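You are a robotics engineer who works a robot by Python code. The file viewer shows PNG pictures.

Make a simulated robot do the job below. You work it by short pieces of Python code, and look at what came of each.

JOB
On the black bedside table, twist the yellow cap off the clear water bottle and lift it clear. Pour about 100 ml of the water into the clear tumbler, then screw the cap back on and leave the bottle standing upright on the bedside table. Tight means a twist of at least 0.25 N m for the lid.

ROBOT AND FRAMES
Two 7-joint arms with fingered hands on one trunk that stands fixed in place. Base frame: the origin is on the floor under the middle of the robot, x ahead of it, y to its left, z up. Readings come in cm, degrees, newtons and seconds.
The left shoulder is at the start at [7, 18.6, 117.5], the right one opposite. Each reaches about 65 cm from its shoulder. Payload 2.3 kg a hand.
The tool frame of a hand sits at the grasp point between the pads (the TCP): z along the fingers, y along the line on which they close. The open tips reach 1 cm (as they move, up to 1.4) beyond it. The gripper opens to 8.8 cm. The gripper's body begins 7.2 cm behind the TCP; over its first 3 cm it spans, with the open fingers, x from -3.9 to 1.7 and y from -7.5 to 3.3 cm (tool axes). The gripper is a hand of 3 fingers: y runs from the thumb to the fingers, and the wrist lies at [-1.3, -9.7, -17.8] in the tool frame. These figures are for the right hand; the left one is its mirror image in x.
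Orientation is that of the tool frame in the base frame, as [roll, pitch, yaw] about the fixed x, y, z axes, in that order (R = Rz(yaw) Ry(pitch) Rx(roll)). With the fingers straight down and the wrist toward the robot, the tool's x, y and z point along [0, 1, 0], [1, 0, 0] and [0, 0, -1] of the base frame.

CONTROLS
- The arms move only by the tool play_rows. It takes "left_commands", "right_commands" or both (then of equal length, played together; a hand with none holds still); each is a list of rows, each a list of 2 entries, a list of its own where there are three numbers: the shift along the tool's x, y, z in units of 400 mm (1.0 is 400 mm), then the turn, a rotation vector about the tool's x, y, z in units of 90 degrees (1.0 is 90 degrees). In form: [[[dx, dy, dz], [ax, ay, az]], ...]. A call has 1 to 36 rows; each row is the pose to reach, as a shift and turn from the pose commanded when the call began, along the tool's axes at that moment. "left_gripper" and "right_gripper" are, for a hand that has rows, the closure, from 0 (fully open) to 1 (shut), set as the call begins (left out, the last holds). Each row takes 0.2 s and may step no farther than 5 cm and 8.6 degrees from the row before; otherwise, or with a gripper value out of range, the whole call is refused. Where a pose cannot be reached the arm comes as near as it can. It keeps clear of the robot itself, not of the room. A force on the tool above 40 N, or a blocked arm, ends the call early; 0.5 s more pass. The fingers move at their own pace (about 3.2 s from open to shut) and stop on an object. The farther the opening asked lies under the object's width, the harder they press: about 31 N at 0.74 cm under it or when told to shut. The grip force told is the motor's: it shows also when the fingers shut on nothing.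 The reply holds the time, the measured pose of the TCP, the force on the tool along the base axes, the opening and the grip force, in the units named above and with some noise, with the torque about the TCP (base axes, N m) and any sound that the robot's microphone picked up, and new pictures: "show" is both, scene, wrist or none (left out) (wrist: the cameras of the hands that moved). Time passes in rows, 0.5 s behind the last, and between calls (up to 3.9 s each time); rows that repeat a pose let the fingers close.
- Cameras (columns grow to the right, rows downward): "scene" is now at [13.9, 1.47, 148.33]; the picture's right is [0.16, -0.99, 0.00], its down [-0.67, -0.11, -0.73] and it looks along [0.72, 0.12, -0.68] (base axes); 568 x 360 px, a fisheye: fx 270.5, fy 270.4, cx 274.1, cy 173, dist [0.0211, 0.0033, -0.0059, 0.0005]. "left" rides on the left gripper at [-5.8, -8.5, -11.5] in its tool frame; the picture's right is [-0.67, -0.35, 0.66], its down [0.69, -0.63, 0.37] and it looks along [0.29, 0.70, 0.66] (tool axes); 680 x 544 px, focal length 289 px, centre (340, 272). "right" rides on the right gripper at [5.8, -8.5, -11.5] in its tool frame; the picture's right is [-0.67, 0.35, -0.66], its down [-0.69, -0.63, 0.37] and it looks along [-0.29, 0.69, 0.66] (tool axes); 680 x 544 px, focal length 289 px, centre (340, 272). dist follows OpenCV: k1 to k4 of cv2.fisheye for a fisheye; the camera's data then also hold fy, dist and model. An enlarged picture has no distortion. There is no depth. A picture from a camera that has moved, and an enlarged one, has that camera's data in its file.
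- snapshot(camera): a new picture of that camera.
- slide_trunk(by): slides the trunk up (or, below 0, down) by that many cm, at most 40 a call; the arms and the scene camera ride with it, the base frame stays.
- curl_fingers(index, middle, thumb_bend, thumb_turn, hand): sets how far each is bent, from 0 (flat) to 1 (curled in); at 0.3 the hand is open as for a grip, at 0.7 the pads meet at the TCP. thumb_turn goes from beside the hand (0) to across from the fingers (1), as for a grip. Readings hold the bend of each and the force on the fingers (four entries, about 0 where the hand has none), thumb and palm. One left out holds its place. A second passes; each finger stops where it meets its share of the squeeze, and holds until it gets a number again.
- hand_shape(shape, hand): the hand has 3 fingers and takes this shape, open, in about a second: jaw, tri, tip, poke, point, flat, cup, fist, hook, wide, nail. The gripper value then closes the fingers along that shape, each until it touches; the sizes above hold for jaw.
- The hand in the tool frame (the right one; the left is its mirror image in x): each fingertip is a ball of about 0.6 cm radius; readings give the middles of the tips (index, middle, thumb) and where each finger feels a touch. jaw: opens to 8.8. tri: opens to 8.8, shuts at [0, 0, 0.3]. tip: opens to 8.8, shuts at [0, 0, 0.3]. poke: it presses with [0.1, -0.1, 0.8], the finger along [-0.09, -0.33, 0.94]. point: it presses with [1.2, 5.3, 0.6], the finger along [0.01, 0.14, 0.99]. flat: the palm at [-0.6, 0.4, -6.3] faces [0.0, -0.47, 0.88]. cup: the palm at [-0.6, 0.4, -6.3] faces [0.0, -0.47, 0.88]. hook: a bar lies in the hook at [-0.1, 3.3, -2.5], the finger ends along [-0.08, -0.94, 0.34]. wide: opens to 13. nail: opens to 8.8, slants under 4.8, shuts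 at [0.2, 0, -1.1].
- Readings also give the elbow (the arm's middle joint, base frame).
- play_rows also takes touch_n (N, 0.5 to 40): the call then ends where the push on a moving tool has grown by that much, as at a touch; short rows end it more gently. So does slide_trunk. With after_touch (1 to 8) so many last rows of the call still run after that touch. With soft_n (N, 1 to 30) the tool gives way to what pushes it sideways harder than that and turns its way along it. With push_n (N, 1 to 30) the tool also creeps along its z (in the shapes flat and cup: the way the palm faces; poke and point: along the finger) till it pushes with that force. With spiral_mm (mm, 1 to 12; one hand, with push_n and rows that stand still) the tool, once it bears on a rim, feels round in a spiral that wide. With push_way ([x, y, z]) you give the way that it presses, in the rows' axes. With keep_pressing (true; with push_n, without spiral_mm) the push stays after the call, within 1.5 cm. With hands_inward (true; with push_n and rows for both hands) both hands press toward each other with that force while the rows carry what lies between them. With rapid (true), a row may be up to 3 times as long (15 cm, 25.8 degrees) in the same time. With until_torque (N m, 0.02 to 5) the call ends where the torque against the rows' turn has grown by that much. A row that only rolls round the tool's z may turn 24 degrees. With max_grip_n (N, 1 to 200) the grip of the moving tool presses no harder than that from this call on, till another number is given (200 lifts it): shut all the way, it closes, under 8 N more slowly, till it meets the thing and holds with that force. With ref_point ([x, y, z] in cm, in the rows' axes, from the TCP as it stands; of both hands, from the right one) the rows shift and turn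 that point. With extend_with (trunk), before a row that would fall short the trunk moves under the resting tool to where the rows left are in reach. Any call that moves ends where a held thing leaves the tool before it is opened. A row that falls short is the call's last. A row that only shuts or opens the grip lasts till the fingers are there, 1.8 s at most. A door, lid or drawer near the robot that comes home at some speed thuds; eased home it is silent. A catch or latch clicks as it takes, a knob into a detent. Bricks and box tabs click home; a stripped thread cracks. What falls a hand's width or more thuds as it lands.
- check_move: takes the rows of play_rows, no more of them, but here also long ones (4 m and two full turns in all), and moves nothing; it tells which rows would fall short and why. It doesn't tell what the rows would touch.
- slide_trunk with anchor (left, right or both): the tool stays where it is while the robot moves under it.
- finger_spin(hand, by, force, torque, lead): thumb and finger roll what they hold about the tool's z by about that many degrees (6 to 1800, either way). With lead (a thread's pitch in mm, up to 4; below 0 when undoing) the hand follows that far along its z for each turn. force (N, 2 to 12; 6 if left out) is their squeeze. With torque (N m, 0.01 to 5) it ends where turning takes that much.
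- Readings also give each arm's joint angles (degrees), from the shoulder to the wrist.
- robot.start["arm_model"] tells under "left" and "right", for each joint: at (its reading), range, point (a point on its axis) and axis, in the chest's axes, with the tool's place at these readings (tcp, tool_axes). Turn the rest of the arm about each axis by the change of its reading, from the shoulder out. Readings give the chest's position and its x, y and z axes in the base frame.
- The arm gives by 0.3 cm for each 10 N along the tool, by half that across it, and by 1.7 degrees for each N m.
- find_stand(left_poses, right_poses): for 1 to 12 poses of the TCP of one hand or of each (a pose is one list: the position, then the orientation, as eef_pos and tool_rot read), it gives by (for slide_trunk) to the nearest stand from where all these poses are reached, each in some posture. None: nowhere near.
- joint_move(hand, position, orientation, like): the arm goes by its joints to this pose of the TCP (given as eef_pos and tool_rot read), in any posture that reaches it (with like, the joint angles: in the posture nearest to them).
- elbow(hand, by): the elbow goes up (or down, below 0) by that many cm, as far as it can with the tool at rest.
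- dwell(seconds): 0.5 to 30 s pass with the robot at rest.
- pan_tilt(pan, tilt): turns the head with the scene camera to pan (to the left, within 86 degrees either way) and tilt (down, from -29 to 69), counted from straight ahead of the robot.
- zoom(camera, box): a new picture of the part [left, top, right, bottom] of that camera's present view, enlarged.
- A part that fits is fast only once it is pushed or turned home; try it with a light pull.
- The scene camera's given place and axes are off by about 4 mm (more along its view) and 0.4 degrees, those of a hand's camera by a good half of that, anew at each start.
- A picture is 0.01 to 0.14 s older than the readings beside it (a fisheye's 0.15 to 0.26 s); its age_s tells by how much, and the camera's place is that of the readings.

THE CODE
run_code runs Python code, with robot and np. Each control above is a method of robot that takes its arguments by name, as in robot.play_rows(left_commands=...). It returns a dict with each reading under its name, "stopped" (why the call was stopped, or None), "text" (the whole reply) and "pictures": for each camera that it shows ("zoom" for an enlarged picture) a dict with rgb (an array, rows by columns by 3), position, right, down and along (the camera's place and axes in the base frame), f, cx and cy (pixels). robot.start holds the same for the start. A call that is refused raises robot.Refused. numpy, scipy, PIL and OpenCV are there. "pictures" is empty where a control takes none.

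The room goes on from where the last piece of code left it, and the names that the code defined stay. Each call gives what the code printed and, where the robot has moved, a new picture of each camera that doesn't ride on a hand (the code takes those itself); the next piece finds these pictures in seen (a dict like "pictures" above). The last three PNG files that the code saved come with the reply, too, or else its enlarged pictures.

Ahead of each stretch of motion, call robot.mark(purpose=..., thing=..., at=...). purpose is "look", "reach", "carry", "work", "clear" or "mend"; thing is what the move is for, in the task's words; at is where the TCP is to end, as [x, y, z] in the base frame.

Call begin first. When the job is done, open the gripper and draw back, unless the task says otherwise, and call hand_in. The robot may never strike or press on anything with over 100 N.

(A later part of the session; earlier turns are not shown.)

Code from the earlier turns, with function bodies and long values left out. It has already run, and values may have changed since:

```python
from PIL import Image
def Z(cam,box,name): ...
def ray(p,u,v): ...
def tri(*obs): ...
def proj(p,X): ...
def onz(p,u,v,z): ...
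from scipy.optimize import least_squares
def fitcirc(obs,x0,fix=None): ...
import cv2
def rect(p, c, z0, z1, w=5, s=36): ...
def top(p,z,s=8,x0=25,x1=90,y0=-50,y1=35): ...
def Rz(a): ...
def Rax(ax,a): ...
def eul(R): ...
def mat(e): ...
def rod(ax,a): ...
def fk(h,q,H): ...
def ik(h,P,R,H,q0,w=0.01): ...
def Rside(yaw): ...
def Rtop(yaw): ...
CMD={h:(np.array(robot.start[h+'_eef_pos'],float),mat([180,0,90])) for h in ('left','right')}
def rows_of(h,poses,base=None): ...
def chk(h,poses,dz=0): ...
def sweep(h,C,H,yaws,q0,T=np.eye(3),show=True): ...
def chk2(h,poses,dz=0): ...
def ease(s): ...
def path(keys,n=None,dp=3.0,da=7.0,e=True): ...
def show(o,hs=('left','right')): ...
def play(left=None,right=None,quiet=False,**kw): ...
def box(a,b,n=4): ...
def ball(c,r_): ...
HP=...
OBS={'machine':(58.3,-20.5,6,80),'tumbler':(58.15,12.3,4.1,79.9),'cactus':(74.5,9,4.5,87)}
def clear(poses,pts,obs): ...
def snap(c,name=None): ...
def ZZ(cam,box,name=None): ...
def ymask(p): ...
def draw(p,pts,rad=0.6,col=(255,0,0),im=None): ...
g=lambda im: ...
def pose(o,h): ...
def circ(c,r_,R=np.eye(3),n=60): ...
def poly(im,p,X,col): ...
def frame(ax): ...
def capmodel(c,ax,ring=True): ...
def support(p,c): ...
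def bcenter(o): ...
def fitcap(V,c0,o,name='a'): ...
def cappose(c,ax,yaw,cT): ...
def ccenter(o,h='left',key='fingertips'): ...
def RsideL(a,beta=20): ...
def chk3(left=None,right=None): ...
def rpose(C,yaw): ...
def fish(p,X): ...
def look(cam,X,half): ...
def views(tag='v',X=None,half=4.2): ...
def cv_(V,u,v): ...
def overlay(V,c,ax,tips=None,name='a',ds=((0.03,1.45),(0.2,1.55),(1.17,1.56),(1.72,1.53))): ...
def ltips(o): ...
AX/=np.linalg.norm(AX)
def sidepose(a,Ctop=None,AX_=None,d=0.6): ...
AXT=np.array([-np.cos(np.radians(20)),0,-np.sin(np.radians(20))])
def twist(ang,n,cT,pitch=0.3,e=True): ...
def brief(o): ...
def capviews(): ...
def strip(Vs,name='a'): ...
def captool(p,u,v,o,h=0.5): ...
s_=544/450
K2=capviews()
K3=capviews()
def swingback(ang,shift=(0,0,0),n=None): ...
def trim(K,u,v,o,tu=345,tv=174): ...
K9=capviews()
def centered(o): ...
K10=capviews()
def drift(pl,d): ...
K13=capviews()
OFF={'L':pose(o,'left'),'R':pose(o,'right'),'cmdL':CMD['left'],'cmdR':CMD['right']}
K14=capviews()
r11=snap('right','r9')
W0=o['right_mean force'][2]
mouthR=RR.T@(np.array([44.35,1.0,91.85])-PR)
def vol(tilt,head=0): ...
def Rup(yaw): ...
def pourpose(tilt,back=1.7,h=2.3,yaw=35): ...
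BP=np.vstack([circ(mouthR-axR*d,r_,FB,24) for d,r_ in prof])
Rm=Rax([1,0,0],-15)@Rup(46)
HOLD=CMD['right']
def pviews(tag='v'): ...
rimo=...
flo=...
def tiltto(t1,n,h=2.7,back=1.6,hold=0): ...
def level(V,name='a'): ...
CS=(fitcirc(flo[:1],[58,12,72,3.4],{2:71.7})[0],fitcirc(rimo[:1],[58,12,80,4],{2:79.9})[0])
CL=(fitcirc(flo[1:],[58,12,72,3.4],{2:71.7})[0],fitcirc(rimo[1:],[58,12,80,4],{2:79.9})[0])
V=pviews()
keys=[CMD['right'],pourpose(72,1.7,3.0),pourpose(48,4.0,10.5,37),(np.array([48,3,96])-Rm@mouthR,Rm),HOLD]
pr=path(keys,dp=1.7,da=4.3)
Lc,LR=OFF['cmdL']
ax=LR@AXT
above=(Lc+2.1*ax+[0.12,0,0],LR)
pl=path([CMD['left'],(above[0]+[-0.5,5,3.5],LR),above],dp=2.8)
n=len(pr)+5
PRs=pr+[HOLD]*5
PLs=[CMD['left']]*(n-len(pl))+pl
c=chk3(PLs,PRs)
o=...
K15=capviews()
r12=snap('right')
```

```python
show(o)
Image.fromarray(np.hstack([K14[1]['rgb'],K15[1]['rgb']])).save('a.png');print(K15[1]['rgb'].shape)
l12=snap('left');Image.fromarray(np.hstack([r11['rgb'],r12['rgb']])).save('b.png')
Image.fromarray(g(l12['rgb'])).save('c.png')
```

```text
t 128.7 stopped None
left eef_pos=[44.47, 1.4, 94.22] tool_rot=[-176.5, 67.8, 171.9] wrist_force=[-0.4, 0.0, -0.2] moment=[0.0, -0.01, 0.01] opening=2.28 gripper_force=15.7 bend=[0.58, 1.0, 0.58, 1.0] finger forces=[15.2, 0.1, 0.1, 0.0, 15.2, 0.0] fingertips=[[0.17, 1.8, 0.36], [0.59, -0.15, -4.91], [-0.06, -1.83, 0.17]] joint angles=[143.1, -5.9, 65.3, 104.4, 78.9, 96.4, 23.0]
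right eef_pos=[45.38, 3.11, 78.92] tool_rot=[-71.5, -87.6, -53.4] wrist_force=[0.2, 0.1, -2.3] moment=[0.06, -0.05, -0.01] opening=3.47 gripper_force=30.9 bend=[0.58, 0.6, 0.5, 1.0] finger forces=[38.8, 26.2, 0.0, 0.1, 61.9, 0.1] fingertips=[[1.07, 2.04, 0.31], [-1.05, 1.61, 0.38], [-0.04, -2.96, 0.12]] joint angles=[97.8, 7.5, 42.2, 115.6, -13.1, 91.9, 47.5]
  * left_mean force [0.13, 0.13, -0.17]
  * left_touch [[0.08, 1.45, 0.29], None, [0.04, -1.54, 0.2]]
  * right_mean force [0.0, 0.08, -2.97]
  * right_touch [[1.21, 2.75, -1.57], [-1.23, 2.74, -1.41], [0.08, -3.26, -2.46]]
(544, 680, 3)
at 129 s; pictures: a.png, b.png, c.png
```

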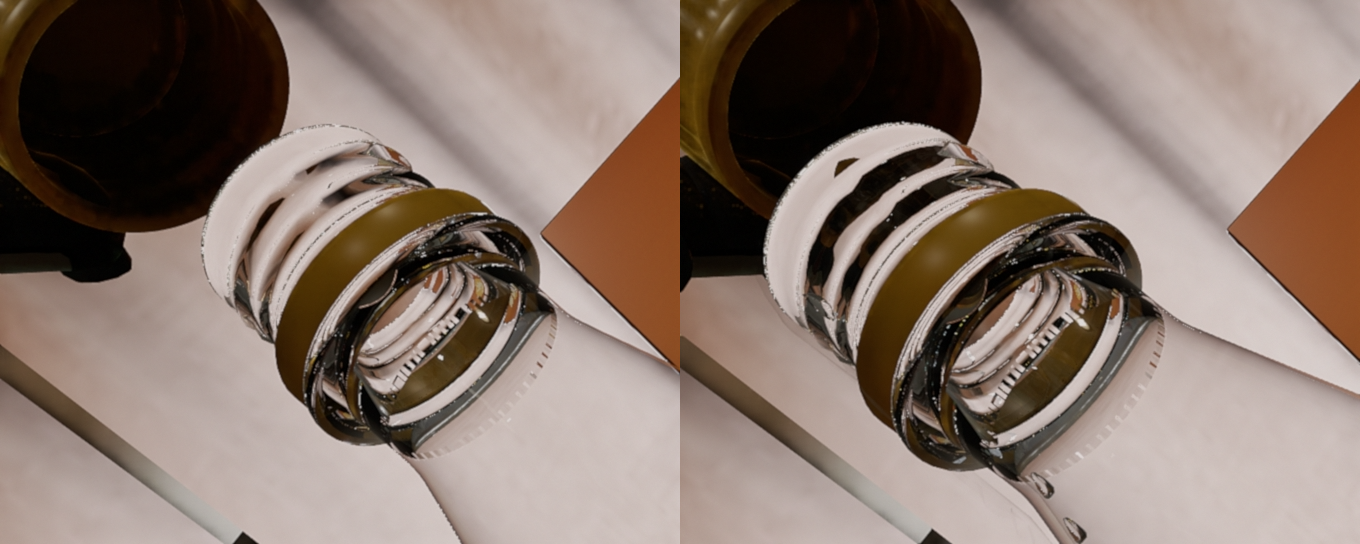

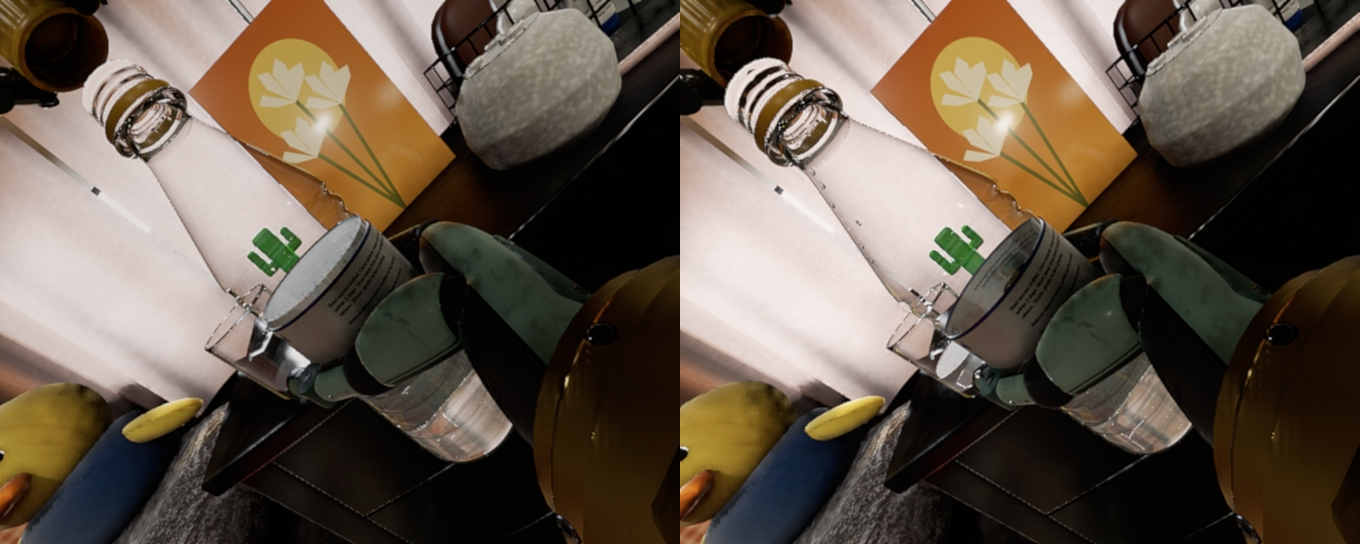

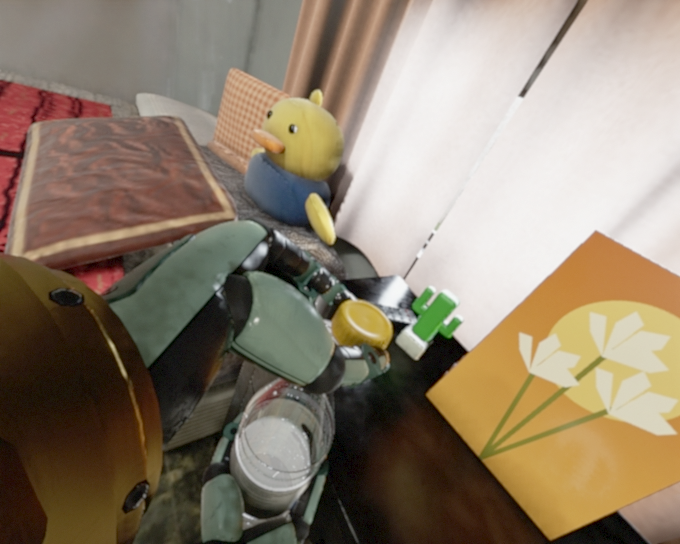

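```python
from scipy.ndimage import map_coordinates, gaussian_filter
A_={'lip':(K14[1],[(202,250),(215,195),(260,147),(325,124),(365,133)]),'ring':(K14[1],[(276,345),(295,285),(345,230),(425,189),(470,196)]),'fl':(K14[1],[(540,275),(520,228),(360,445),(310,410)]),
'blue':(r11,[(273,329),(310,310),(345,273),(366,228)]),'base':(r11,[(455,462),(505,436),(425,456),(485,453)])}
B_={'lip':(K15[1],[(84,255),(100,200),(150,148),(225,122),(265,133)]),'ring':(K15[1],[(176,365),(195,297),(250,233),(345,189),(390,199)]),'fl':(K15[1],[(461,280),(440,230),(277,471),(222,440)]),
'blue':(r12,[(270,338),(310,315),(342,279),(364,229)]),'base':(r12,[(465,455),(505,438),(432,446),(490,449)])}
names=list(A_);d0=dict(lip=(0.05,1.25),ring=(1.15,1.52),fl=(1.62,1.66),blue=(10.3,3.3),base=(22.1,3.0))
def cres(p,pts,c,ax,r_):
    uv=proj(p,circ(c,r_,frame(ax),721));out=[]
    for q in pts:
        i=np.argmin(((uv[:-1]-q)**2).sum(1));t=uv[i+1]-uv[i];t/=np.linalg.norm(t);e=q-uv[i];out.append((t[0]*e[1]-t[1]*e[0])*289/p['f'])
    return out
M0=np.array([44.35,1.0,91.85])
def unpack(x): return x[0:3],np.r_[x[3:5],1]/np.linalg.norm(np.r_[x[3:5],1]),x[5:8],np.r_[x[8:10],1]/np.linalg.norm(np.r_[x[8:10],1]),x[10:].reshape(-1,2)
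def res(x):
    m0,a0,m1,a1,dr=unpack(x);out=[]
    for D,m,a in ((A_,m0,a0),(B_,m1,a1)):
        for k,(d,r_) in zip(names,dr):
            w=np.sqrt(5/len(D[k][1]))*(2 if k in('lip','ring','fl') else 1)
            out+=[w*v for v in cres(D[k][0],np.array(D[k][1],float),m-a*d,a,r_)]
    return np.r_[out,(m0-M0)*2,(a0-AX)[:2]*50,((dr-np.array([d0[k] for k in names]))*[3,10]).ravel()]
x=np.r_[M0,AX[:2],M0+[-0.8,0.8,0],-0.02,0.05,np.array([d0[k] for k in names]).ravel()]
s=least_squares(res,x,diff_step=None);m0,a0,m1,a1,dr=unpack(s.x);print(m0.round(2),a0.round(3),m1.round(2),a1.round(3),dr.round(2).tolist(),np.abs(s.fun).max().round(2))
print('shift',(m1-m0).round(2),(a1-a0).round(3))
# refine by edges
def refine(p,pts,c,ax,r_,k):
    uv=proj(p,circ(c,r_,frame(ax),241))[:-1];G=gaussian_filter(p['rgb'].astype(float).mean(2),1.0 if p['f']>400 else 0.6);out=[]
    idx=set()
    for q in pts:
        i=np.argmin(((uv-q)**2).sum(1));idx|={(i+j)%240 for j in range(-6,7,2)}
    w=5 if p['f']>400 else 3;ts=np.linspace(-w,w,61)
    for i in sorted(idx):
        t=uv[(i+1)%240]-uv[i-1];nrm=np.array([t[1],-t[0]])/np.linalg.norm(t);L=uv[i]+ts[:,None]*nrm
        v=map_coordinates(G,[L[:,1],L[:,0]],order=3);j=np.argmin(v) if k=='blue' else np.argmax(np.abs(np.gradient(v)))
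        if 2<j<58: out.append(L[j])
    return out
for D,m,a in ((A_,m0,a0),(B_,m1,a1)):
    for k,(d,r_) in zip(names,dr):
        if k!='lip': D[k]=(D[k][0],refine(*D[k],m-a*d,a,r_,k))
s=least_squares(res,s.x,loss='soft_l1',f_scale=0.4);m0,a0,m1,a1,dr=unpack(s.x);print(m0.round(2),a0.round(3),m1.round(2),a1.round(3),dr.round(2).tolist(),np.abs(s.fun).max().round(2))
print('shift',(m1-m0).round(2),(a1-a0).round(3))
rows=[]
for ks in (names[:3],names[3:]):
    ims=[]
    for D,m,a in ((A_,m0,a0),(B_,m1,a1)):
        p=D[ks[0]][0];im=g(p['rgb']).copy()
        for k,(d,r_) in zip(names,dr): poly(im,p,circ(m-a*d,r_,frame(a)),(255,0,0))
        ims.append(im)
    rows.append(np.hstack(ims))
Image.fromarray(np.vstack(rows)).save('a.png')
```

```text
[45.03  1.12 92.  ] [0.036 0.003 0.999] [44.1   1.93 92.16] [-0.011  0.06   0.998] [[0.07, 1.25], [1.24, 1.57], [1.78, 1.7], [10.52, 3.17], [21.54, 3.22]] 2.72
shift [-0.93  0.81  0.17] [-0.047  0.057 -0.001]
[45.06  1.15 91.92] [0.062 0.02  0.998] [44.16  1.94 92.11] [0.011 0.066 0.998] [[0.01, 1.26], [1.19, 1.58], [1.7, 1.69], [10.33, 3.25], [21.06, 3.03]] 3.11
shift [-0.9   0.79  0.19] [-0.051  0.045 -0.   ]
at 129 s; pictures: a.png
```

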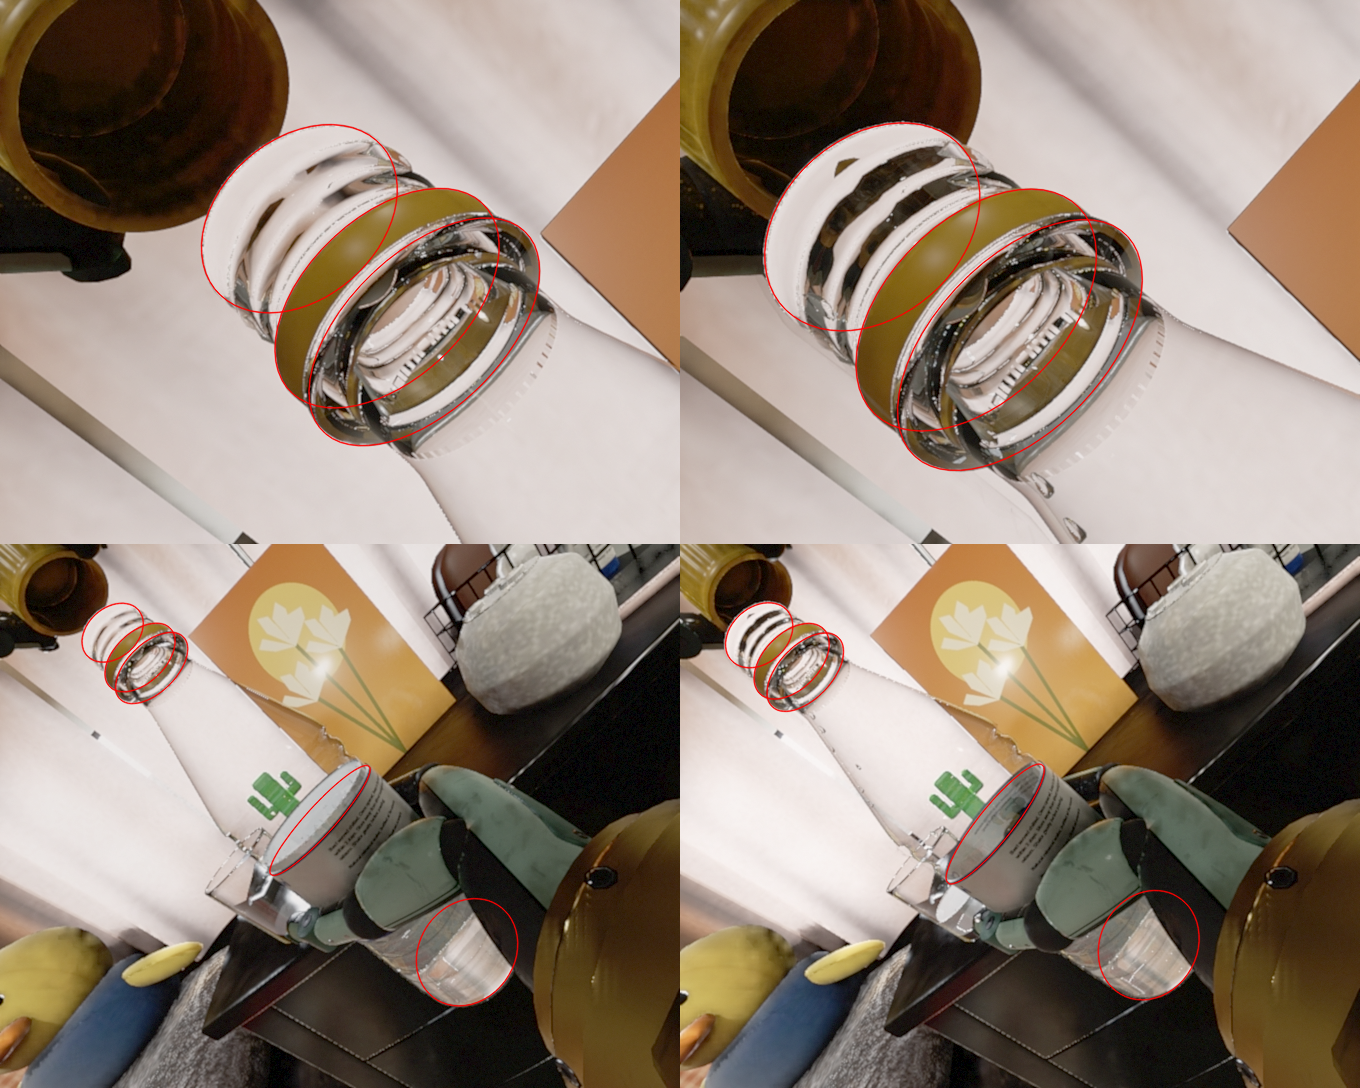

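```python
M1=M0+np.array([-0.86,0.76,0.17]);AX1=AX+np.array([-0.049,0.05,0]);AX1/=np.linalg.norm(AX1)
T=frame(AX1)@frame(AX).T
want=M1+T@(np.array([44.32,1.43,94.2])-M0)-1.15*AX1
off=np.array(o['left_eef_pos'])-CMD['left'][0];print(off)
tgt=(want-off*0.6,T@CMD['left'][1])
robot.mark(purpose='carry',thing='yellow cap',at=(tgt[0]-1.2*AX1).tolist())
o=play(left=path([CMD['left'],(tgt[0]+0.7*AX1,tgt[1]),tgt],n=4),quiet=True);brief(o);print(want)
K16=capviews();strip([K13,K16]);r13=snap('right')
R16=ZZ('right',[0,0,200,190],'b')
```

```text
[ 0.08127069 -0.03597134 -0.07046596]
t 130.0 None | a -12.3 pos [43.28, 2.1, 93.32] F [0.0, -0.3, 0.9] M [-0.02, 0.0, -0.01] | R F [-0.1, -0.3, -3.0] M [0.05, -0.04, 0.02]
   grip 16.1 2.23 [16.5, 0.1, 0.0, 0.1, 16.7, 0.0] [[-0.01, 1.77, 0.29], [0.59, -0.15, -4.91], [0.13, -1.9, 0.18]] touch [[-0.03, 1.53, 0.33], None, [0.13, -1.63, 0.19]]
[43.35872606  2.23196273 93.19381802]
at 130 s; pictures: scene, a.png, b.png
```

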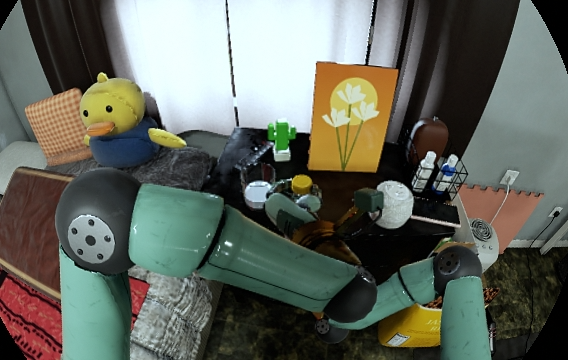

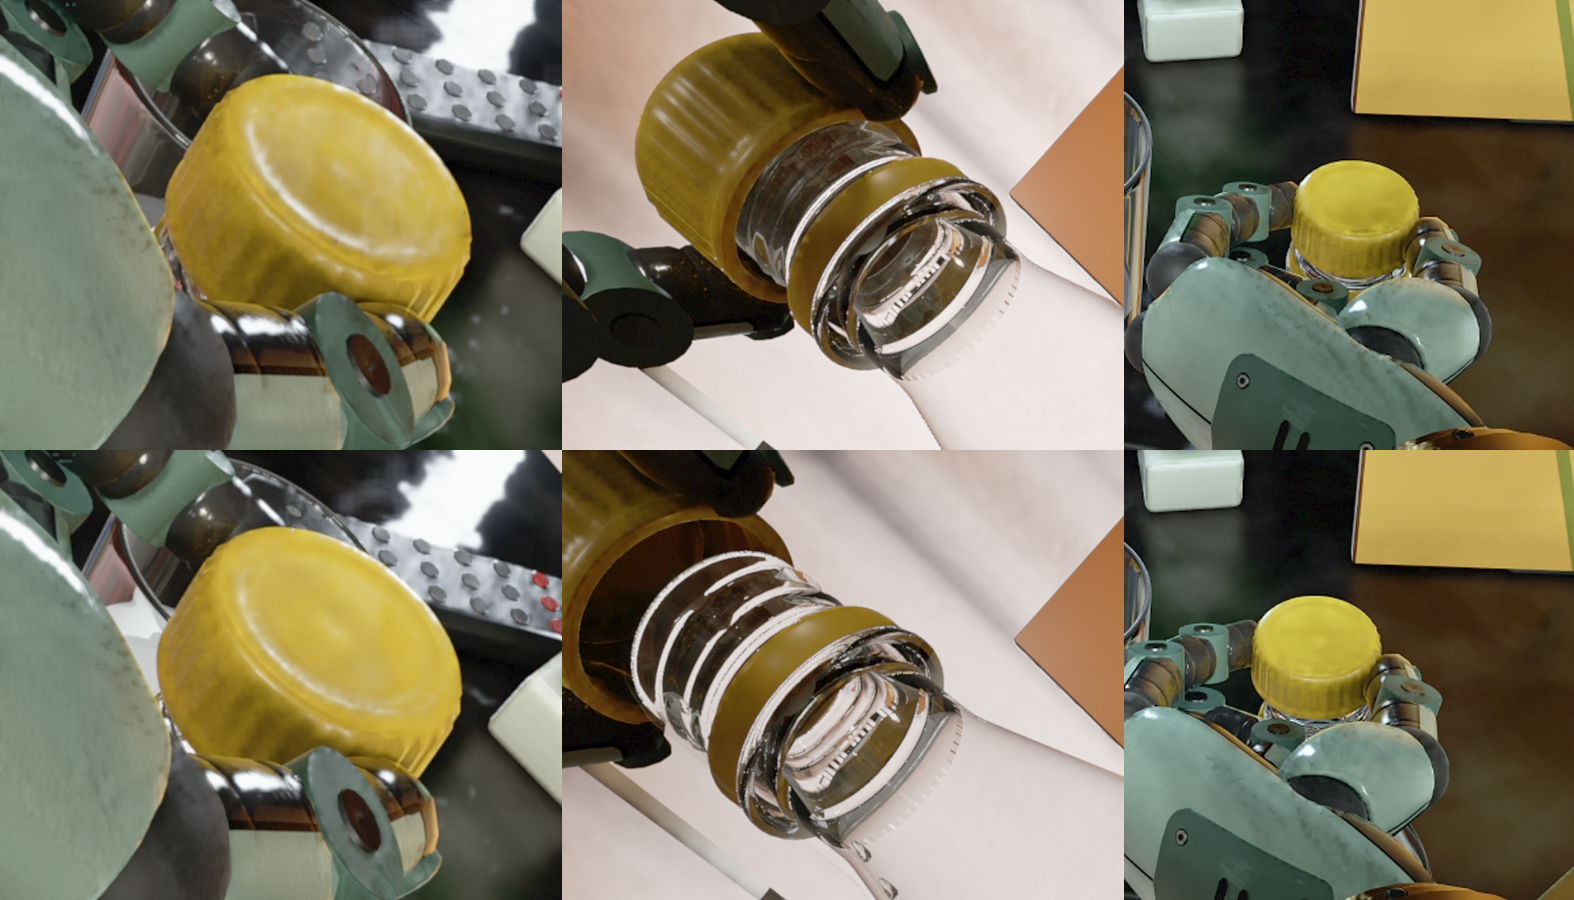

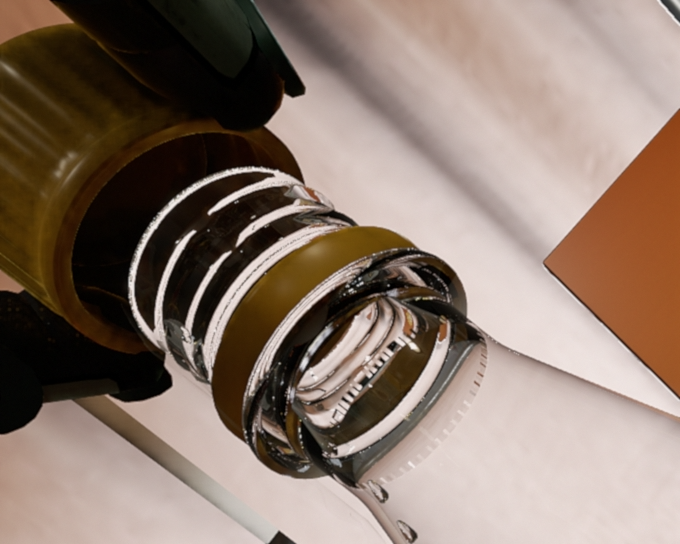

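```python
def fitrim(p,inner,outer,c0,a,ro=1.6,ri=None):
    def res(x):
        ax=np.r_[x[3:5],1];ax/=np.linalg.norm(ax)
        return np.r_[cres(p,np.array(inner,float),x[:3],ax,x[5]),cres(p,np.array(outer,float),x[:3],ax,ro),(x[3:5]-a[:2])*3]
    s=least_squares(res,np.r_[c0,a[:2],1.38]);return s.x,np.abs(s.fun).max()
x,e=fitrim(R16,[(72,260),(85,210),(120,163),(165,138),(205,131),(250,142),(80,300),(110,325)],[(302,180),(272,132),(140,353),(95,340)],m1+0.6*a1,a1)
d=x[:3]-m1;print(x.round(3),e,'along',d@a1,'lat',d-a1*(d@a1))
x,e=fitrim(K14[1],[(19,110),(35,40),(40,170),(120,205),(200,180),(255,110),(262,50),(240,5)],[(289,90),(270,10),(130,232),(60,213),(15,165),(200,215)],m0+1.6*a0,a0)
d=x[:3]-m0;print(x.round(3),e,'along',d@a0,'lat',d-a0*(d@a0))
im=g(R16['rgb']).copy()
for h_,r_,col in ((0,1.26,(255,0,0)),(0.6,1.38,(0,255,0)),(0.6,1.6,(0,255,0))): poly(im,R16,circ(m1+a1*h_,r_,frame(a1)),col)
Image.fromarray(im).save('a.png')
```

```text
[ 4.4178e+01  2.0590e+00  9.2556e+01 -2.0000e-03  6.3000e-02  1.3660e+00] 0.754980815377201 along 0.4556870768890845 lat [ 0.01377545  0.09026619 -0.00608021]
[4.4465e+01 1.0960e+00 9.3265e+01 3.7000e-02 6.3000e-02 1.3190e+00] 1.9809123889772298 along 1.3058032455907402 lat [-0.67763814 -0.0773605   0.04397152]
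at 130 s; pictures: a.png
```

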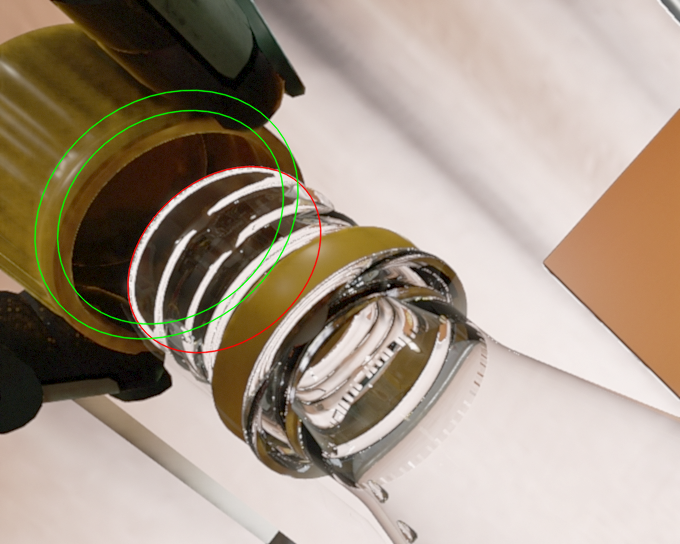

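```python
P_,R_=CMD['left'];z0=o['left_eef_pos'][2]
pl=[(P_+np.array([-0.03,-0.07,0])-AX1*d,R_) for d in (0.2,0.4,0.6,0.8,1.0,1.15,1.3,1.42,1.52)]
robot.mark(purpose='work',thing='yellow cap',at=pl[-1][0].tolist())
o=play(left=pl,touch_n=3.5,quiet=True);brief(o);print('down',z0-o['left_eef_pos'][2])
K17=capviews();strip([K10,K17])
```

```text
t 132.4 stopped in row 9 (left hand): the force on the tool changed by as much as was asked; the commanded pose now lies on the row's line, as far along as the tool got | a -12.3 pos [43.23, 2.01, 92.11] F [-0.9, 0.3, 2.1] M [0.04, 0.02, 0.02] | R F [0.1, -1.1, -5.2] M [0.14, -0.03, 0.03]
   grip 15.8 2.25 [16.1, 0.0, 0.0, 0.0, 15.9, 0.0] [[-0.01, 1.77, 0.29], [0.59, -0.15, -4.91], [0.0, -1.99, 0.2]] touch [[0.12, 1.55, 0.24], None, [0.03, -1.66, 0.14]]
   * stopped in row 9 (left hand) the force on the tool changed by as much as was asked; the commanded pose now lies on the row's line, as far along as the tool got
down 1.2099999999999937
at 132 s; pictures: scene, a.png
```

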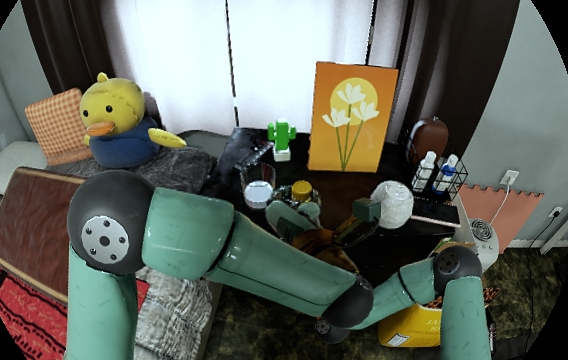

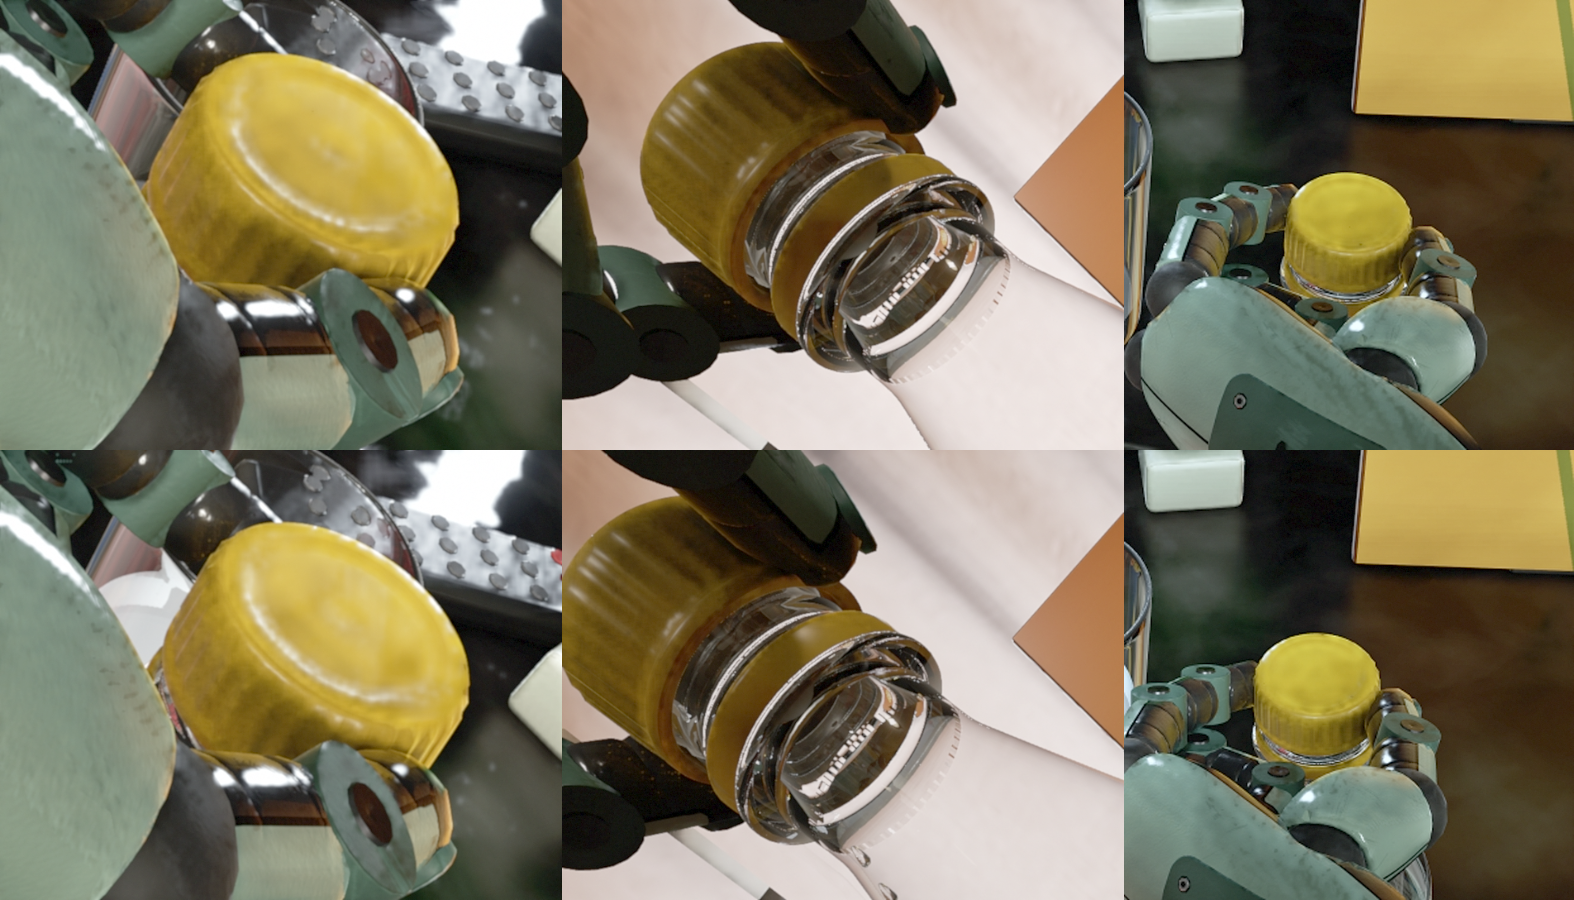

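```python
cT=np.array([0,-0.08,0.23])
pl=drift(twist(-124,19,cT),(-0.05,0,-0.17));c=chk3(pl);print(c)
if c.startswith('every'):
    o=play(left=pl,until_torque=0.2,quiet=True);brief(o)
K18=capviews();strip([K9,K18])
```

```text
every row is in reach
t 136.7 None | a -134.3 pos [43.77, 2.09, 91.8] F [-0.5, -0.5, 3.3] M [-0.04, -0.06, 0.0] | R F [-0.4, 1.5, -6.1] M [0.04, -0.11, -0.02]
   grip 18.9 2.26 [18.8, 0.1, 0.1, 0.0, 18.4, 0.1] [[0.04, 1.8, 0.32], [0.59, -0.15, -4.91], [0.01, -1.87, 0.18]] touch [[0.11, 1.53, 0.3], None, [0.05, -1.56, 0.18]]
at 137 s; pictures: scene, a.png
```

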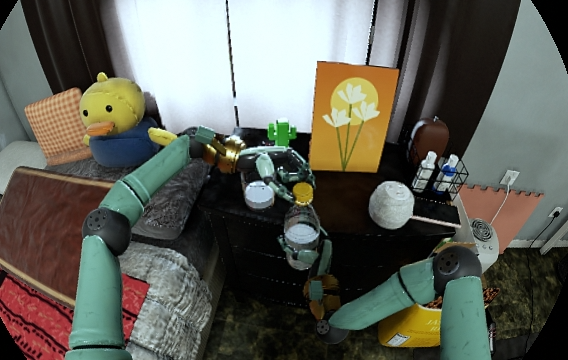

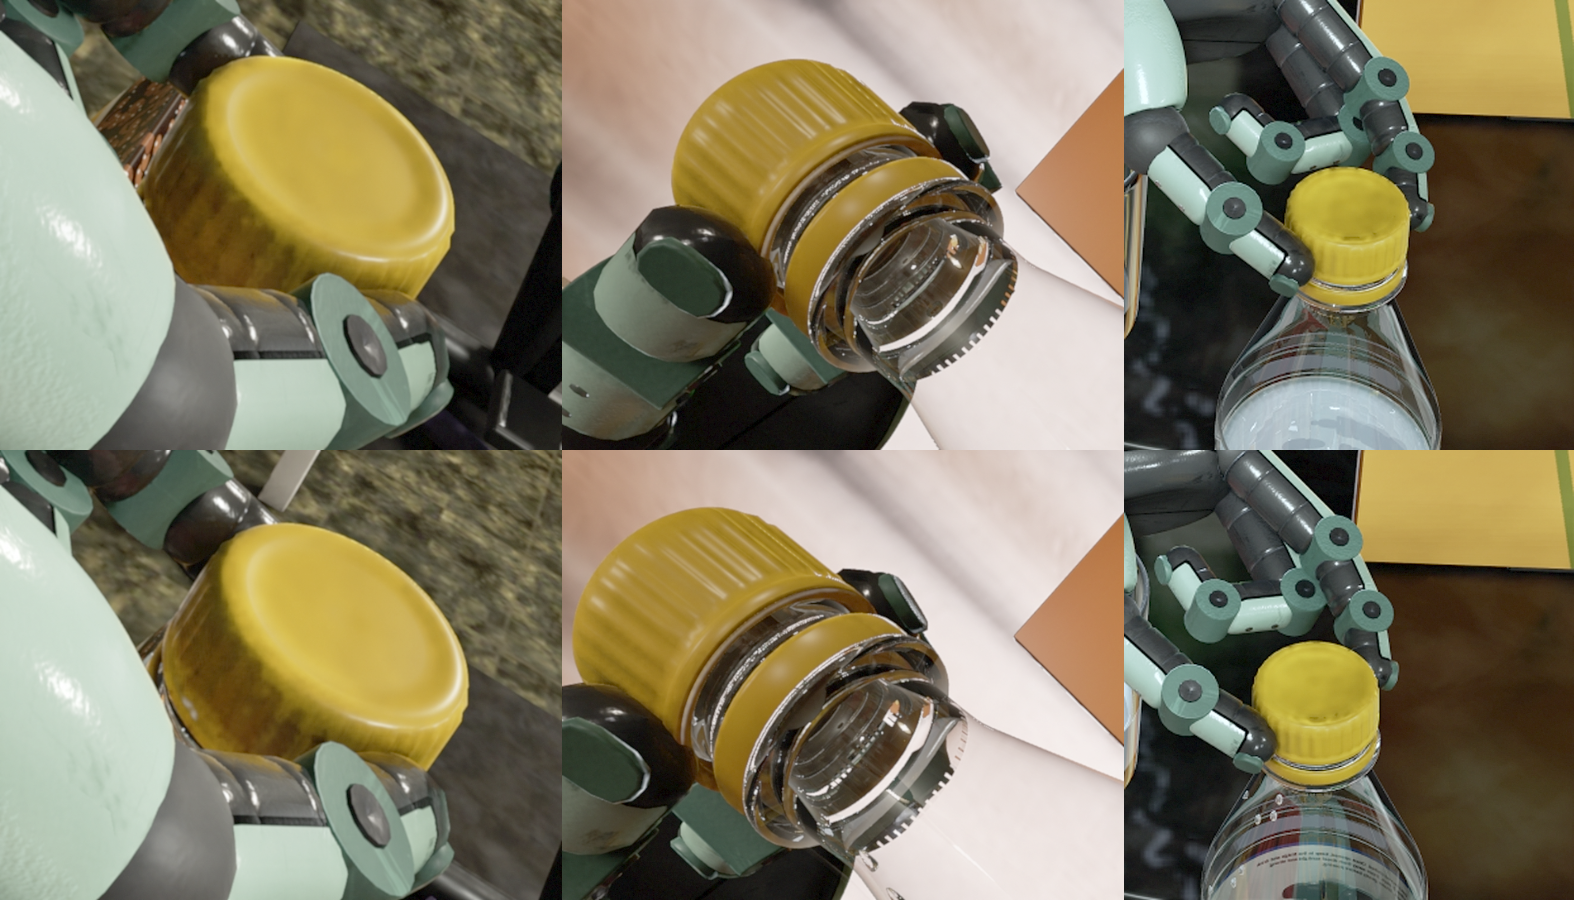

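```python
pl=swingback(124,(0.0,0.05,0.1),19);c=chk3(pl);print(c)
o=play(left=[CMD['left']]+pl,left_gripper=0.5,quiet=True);brief(o)
K19=capviews();strip([K2,K19])
```

```text
every row is in reach
t 142.0 None | a -12.4 pos [42.97, 1.83, 91.91] F [0.0, 0.1, -0.3] M [0.01, 0.01, 0.01] | R F [0.4, -0.4, -2.9] M [0.05, -0.07, -0.03]
   grip 0.0 4.44 [0.0, 0.0, 0.0, 0.0, 0.0, 0.0] [[-0.05, 2.75, 0.38], [0.78, -0.47, -3.98], [0.04, -2.94, 0.34]] touch None
at 142 s; pictures: scene, a.png
```

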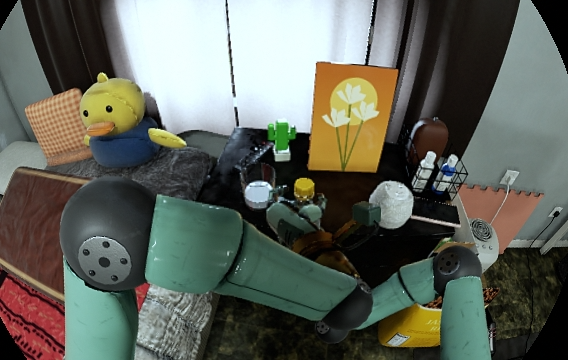

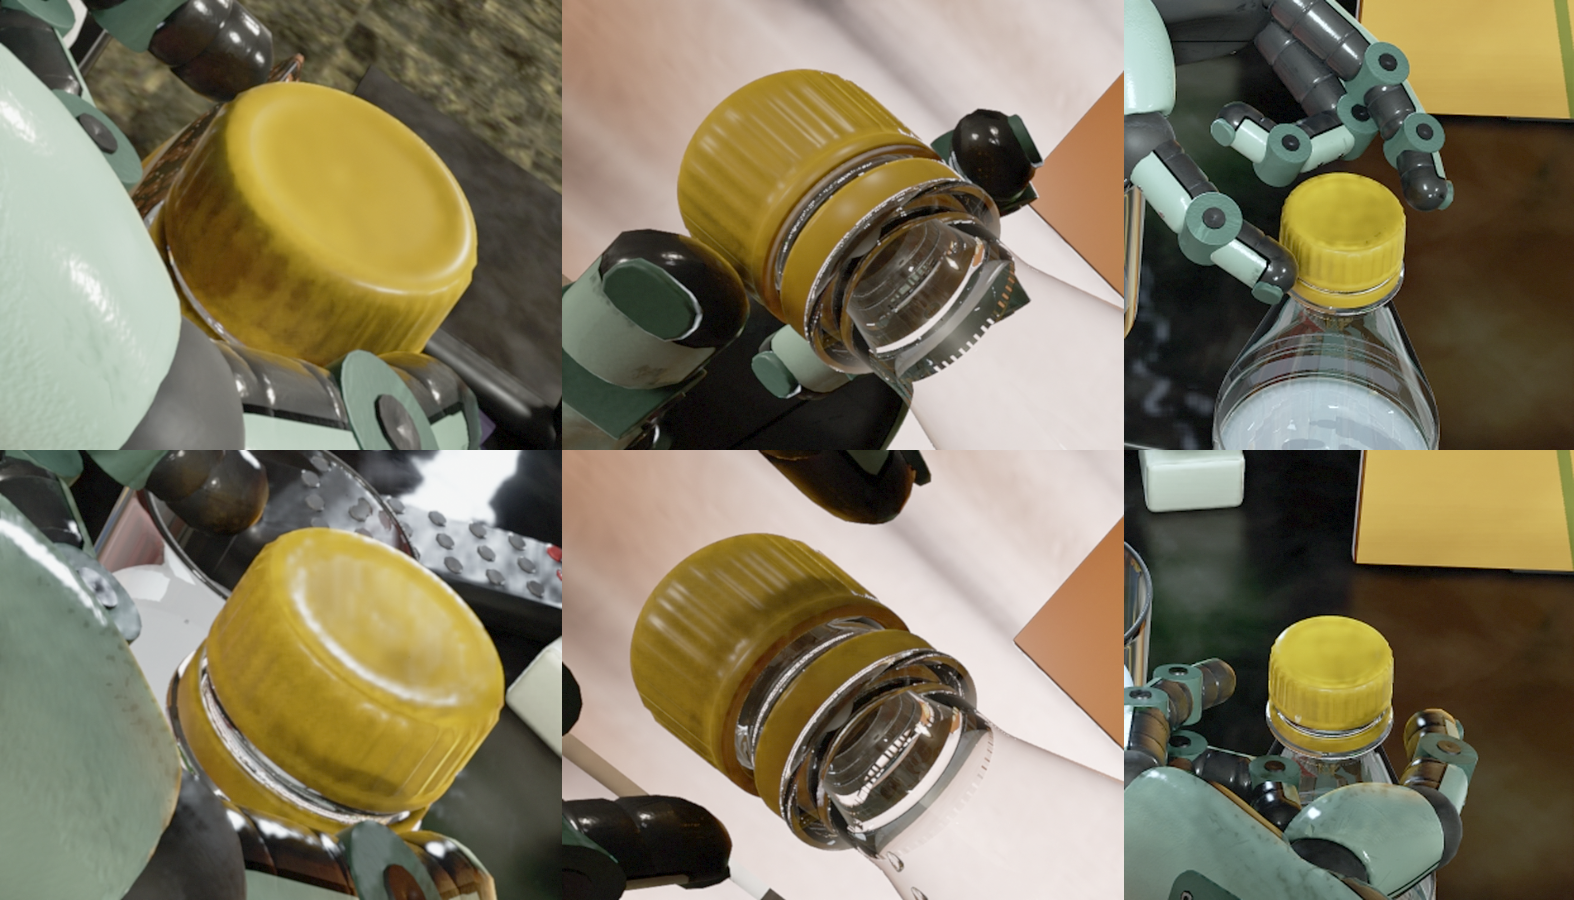

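```python
show(o,['right'])
r14=snap('right')
def k2z(u,v): return ((u-562)*s_,(v-450)*s_)
def fitbottle(K,rr,ringpts,flpts,m,a):
    D={'ring':(K[1],ringpts),'fl':(K[1],flpts)}
    def res(x,D):
        ax=np.r_[x[3:5],1];ax/=np.linalg.norm(ax);out=[]
        for k,(d,r_) in zip(names,dr):
            if k in D:
                w=np.sqrt(5/len(D[k][1]))*(2 if k in('ring','fl') else 1);out+=[w*v for v in cres(D[k][0],np.array(D[k][1],float),x[:3]-ax*d,ax,r_)]
        return np.r_[out,3*((x[:3]-13*ax)-(m-13*a))]
    x=least_squares(res,np.r_[m,a[:2]],args=(D,)).x
    for it in range(2):
        ax=np.r_[x[3:5],1];ax/=np.linalg.norm(ax);D2={}
        for k,(d,r_) in zip(names,dr):
            if k=='lip': continue
            p,pts=D[k] if k in D else (rr,B_[k][1][::5])
            D2[k]=(p,refine(p,pts,x[:3]-ax*d,ax,r_,k))
        x=least_squares(res,x,args=(D2,),loss='soft_l1',f_scale=0.4).x
    ax=np.r_[x[3:5],1];ax/=np.linalg.norm(ax);ims=[]
    for p in (K[1],rr):
        im=g(p['rgb']).copy()
        for k,(d,r_) in zip(names,dr): poly(im,p,circ(x[:3]-ax*d,r_,frame(ax)),(255,0,0))
        ims.append(im)
    Image.fromarray(np.hstack(ims)).save('b.png');return x[:3],ax
m2,a2=fitbottle(K19,r14,[k2z(755,785),k2z(775,715),k2z(830,655),k2z(890,630)],[k2z(977,700),k2z(960,660),k2z(838,851),k2z(795,830)],m1,a1)
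print((m2-m1).round(2),(a2-a1).round(3));trim(K19,387,168,o)
```

```text
t 142.0 stopped None
right eef_pos=[45.43, 3.19, 78.81] tool_rot=[-72.4, -87.6, -52.6] wrist_force=[0.4, -0.4, -2.9] moment=[0.05, -0.07, -0.03] opening=3.38 gripper_force=31.2 bend=[0.57, 0.59, 0.5, 1.0] finger forces=[42.1, 21.2, 0.0, 0.0, 60.6, 0.1] fingertips=[[0.5, 2.07, 0.18], [-1.14, 1.71, 0.46], [-0.36, -2.9, 0.12]] joint angles=[97.7, 7.5, 42.1, 115.5, -13.2, 91.9, 47.5]
  * right_touch [[0.63, 2.83, -1.6], [-1.3, 2.82, -1.43], [-0.1, -3.33, -2.44]]
  * left joints allow a turn about the tool's z of [20.0, -220.0]
[ 0.4  -0.   -0.25] [ 0.019  0.009 -0.001]
trim [-0.22  0.11  0.6 ]
at 142 s; pictures: b.png
```

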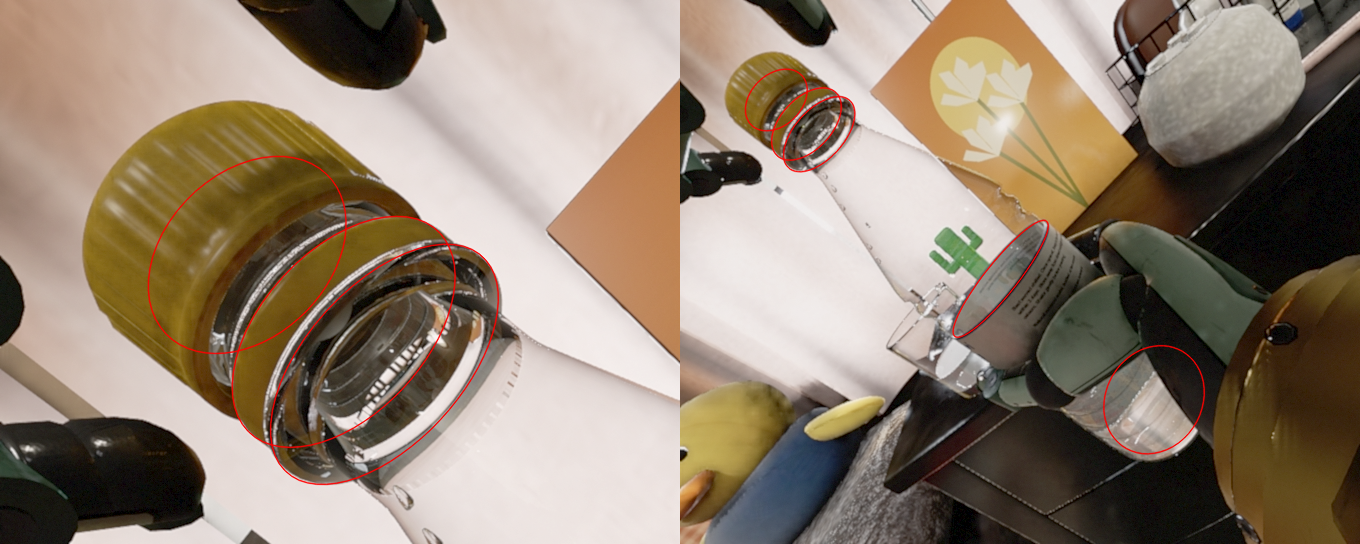

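```python
P_,R_=CMD['left'];T=frame(a2)@frame(a1).T
tgt=(P_+np.array([43.62,1.92,91.8])-np.array(o['left_eef_pos']),T@R_)
o=play(left=path([CMD['left'],tgt],n=2),left_gripper=0.6,quiet=True);brief(o)
K20=capviews()
def facefit(K):
    # right and top extremes of the cap in the left camera, as a proxy for its face centre
    m=cv2.morphologyEx(ymask(K[0]),cv2.MORPH_OPEN,np.ones((9,9),np.uint8));n,lab,st_,_=cv2.connectedComponentsWithStats(m);i=lab[int(175*s_),int(300*s_)] or 1+np.argmax(st_[1:,4])
    return (st_[i,0]+st_[i,2])/s_-125,st_[i,1]/s_+103
print([np.round(facefit(K)) for K in (K2,K3,K19,K20)])
strip([K2,K20])
```

```text
t 142.9 None | a -12.8 pos [43.78, 2.33, 91.66] F [-0.3, -0.1, -0.2] M [0.01, 0.01, -0.02] | R F [1.4, -0.4, -2.3] M [0.08, -0.03, 0.04]
   grip 0.0 3.43 [0.0, 0.1, 0.0, 0.0, 0.0, 0.1] [[0.02, 2.32, 0.36], [0.85, -0.28, -3.94], [0.0, -2.48, 0.29]] touch None
[array([353., 172.]), array([338., 153.]), array([380., 180.]), array([342., 179.])]
at 143 s; pictures: scene, a.png
```

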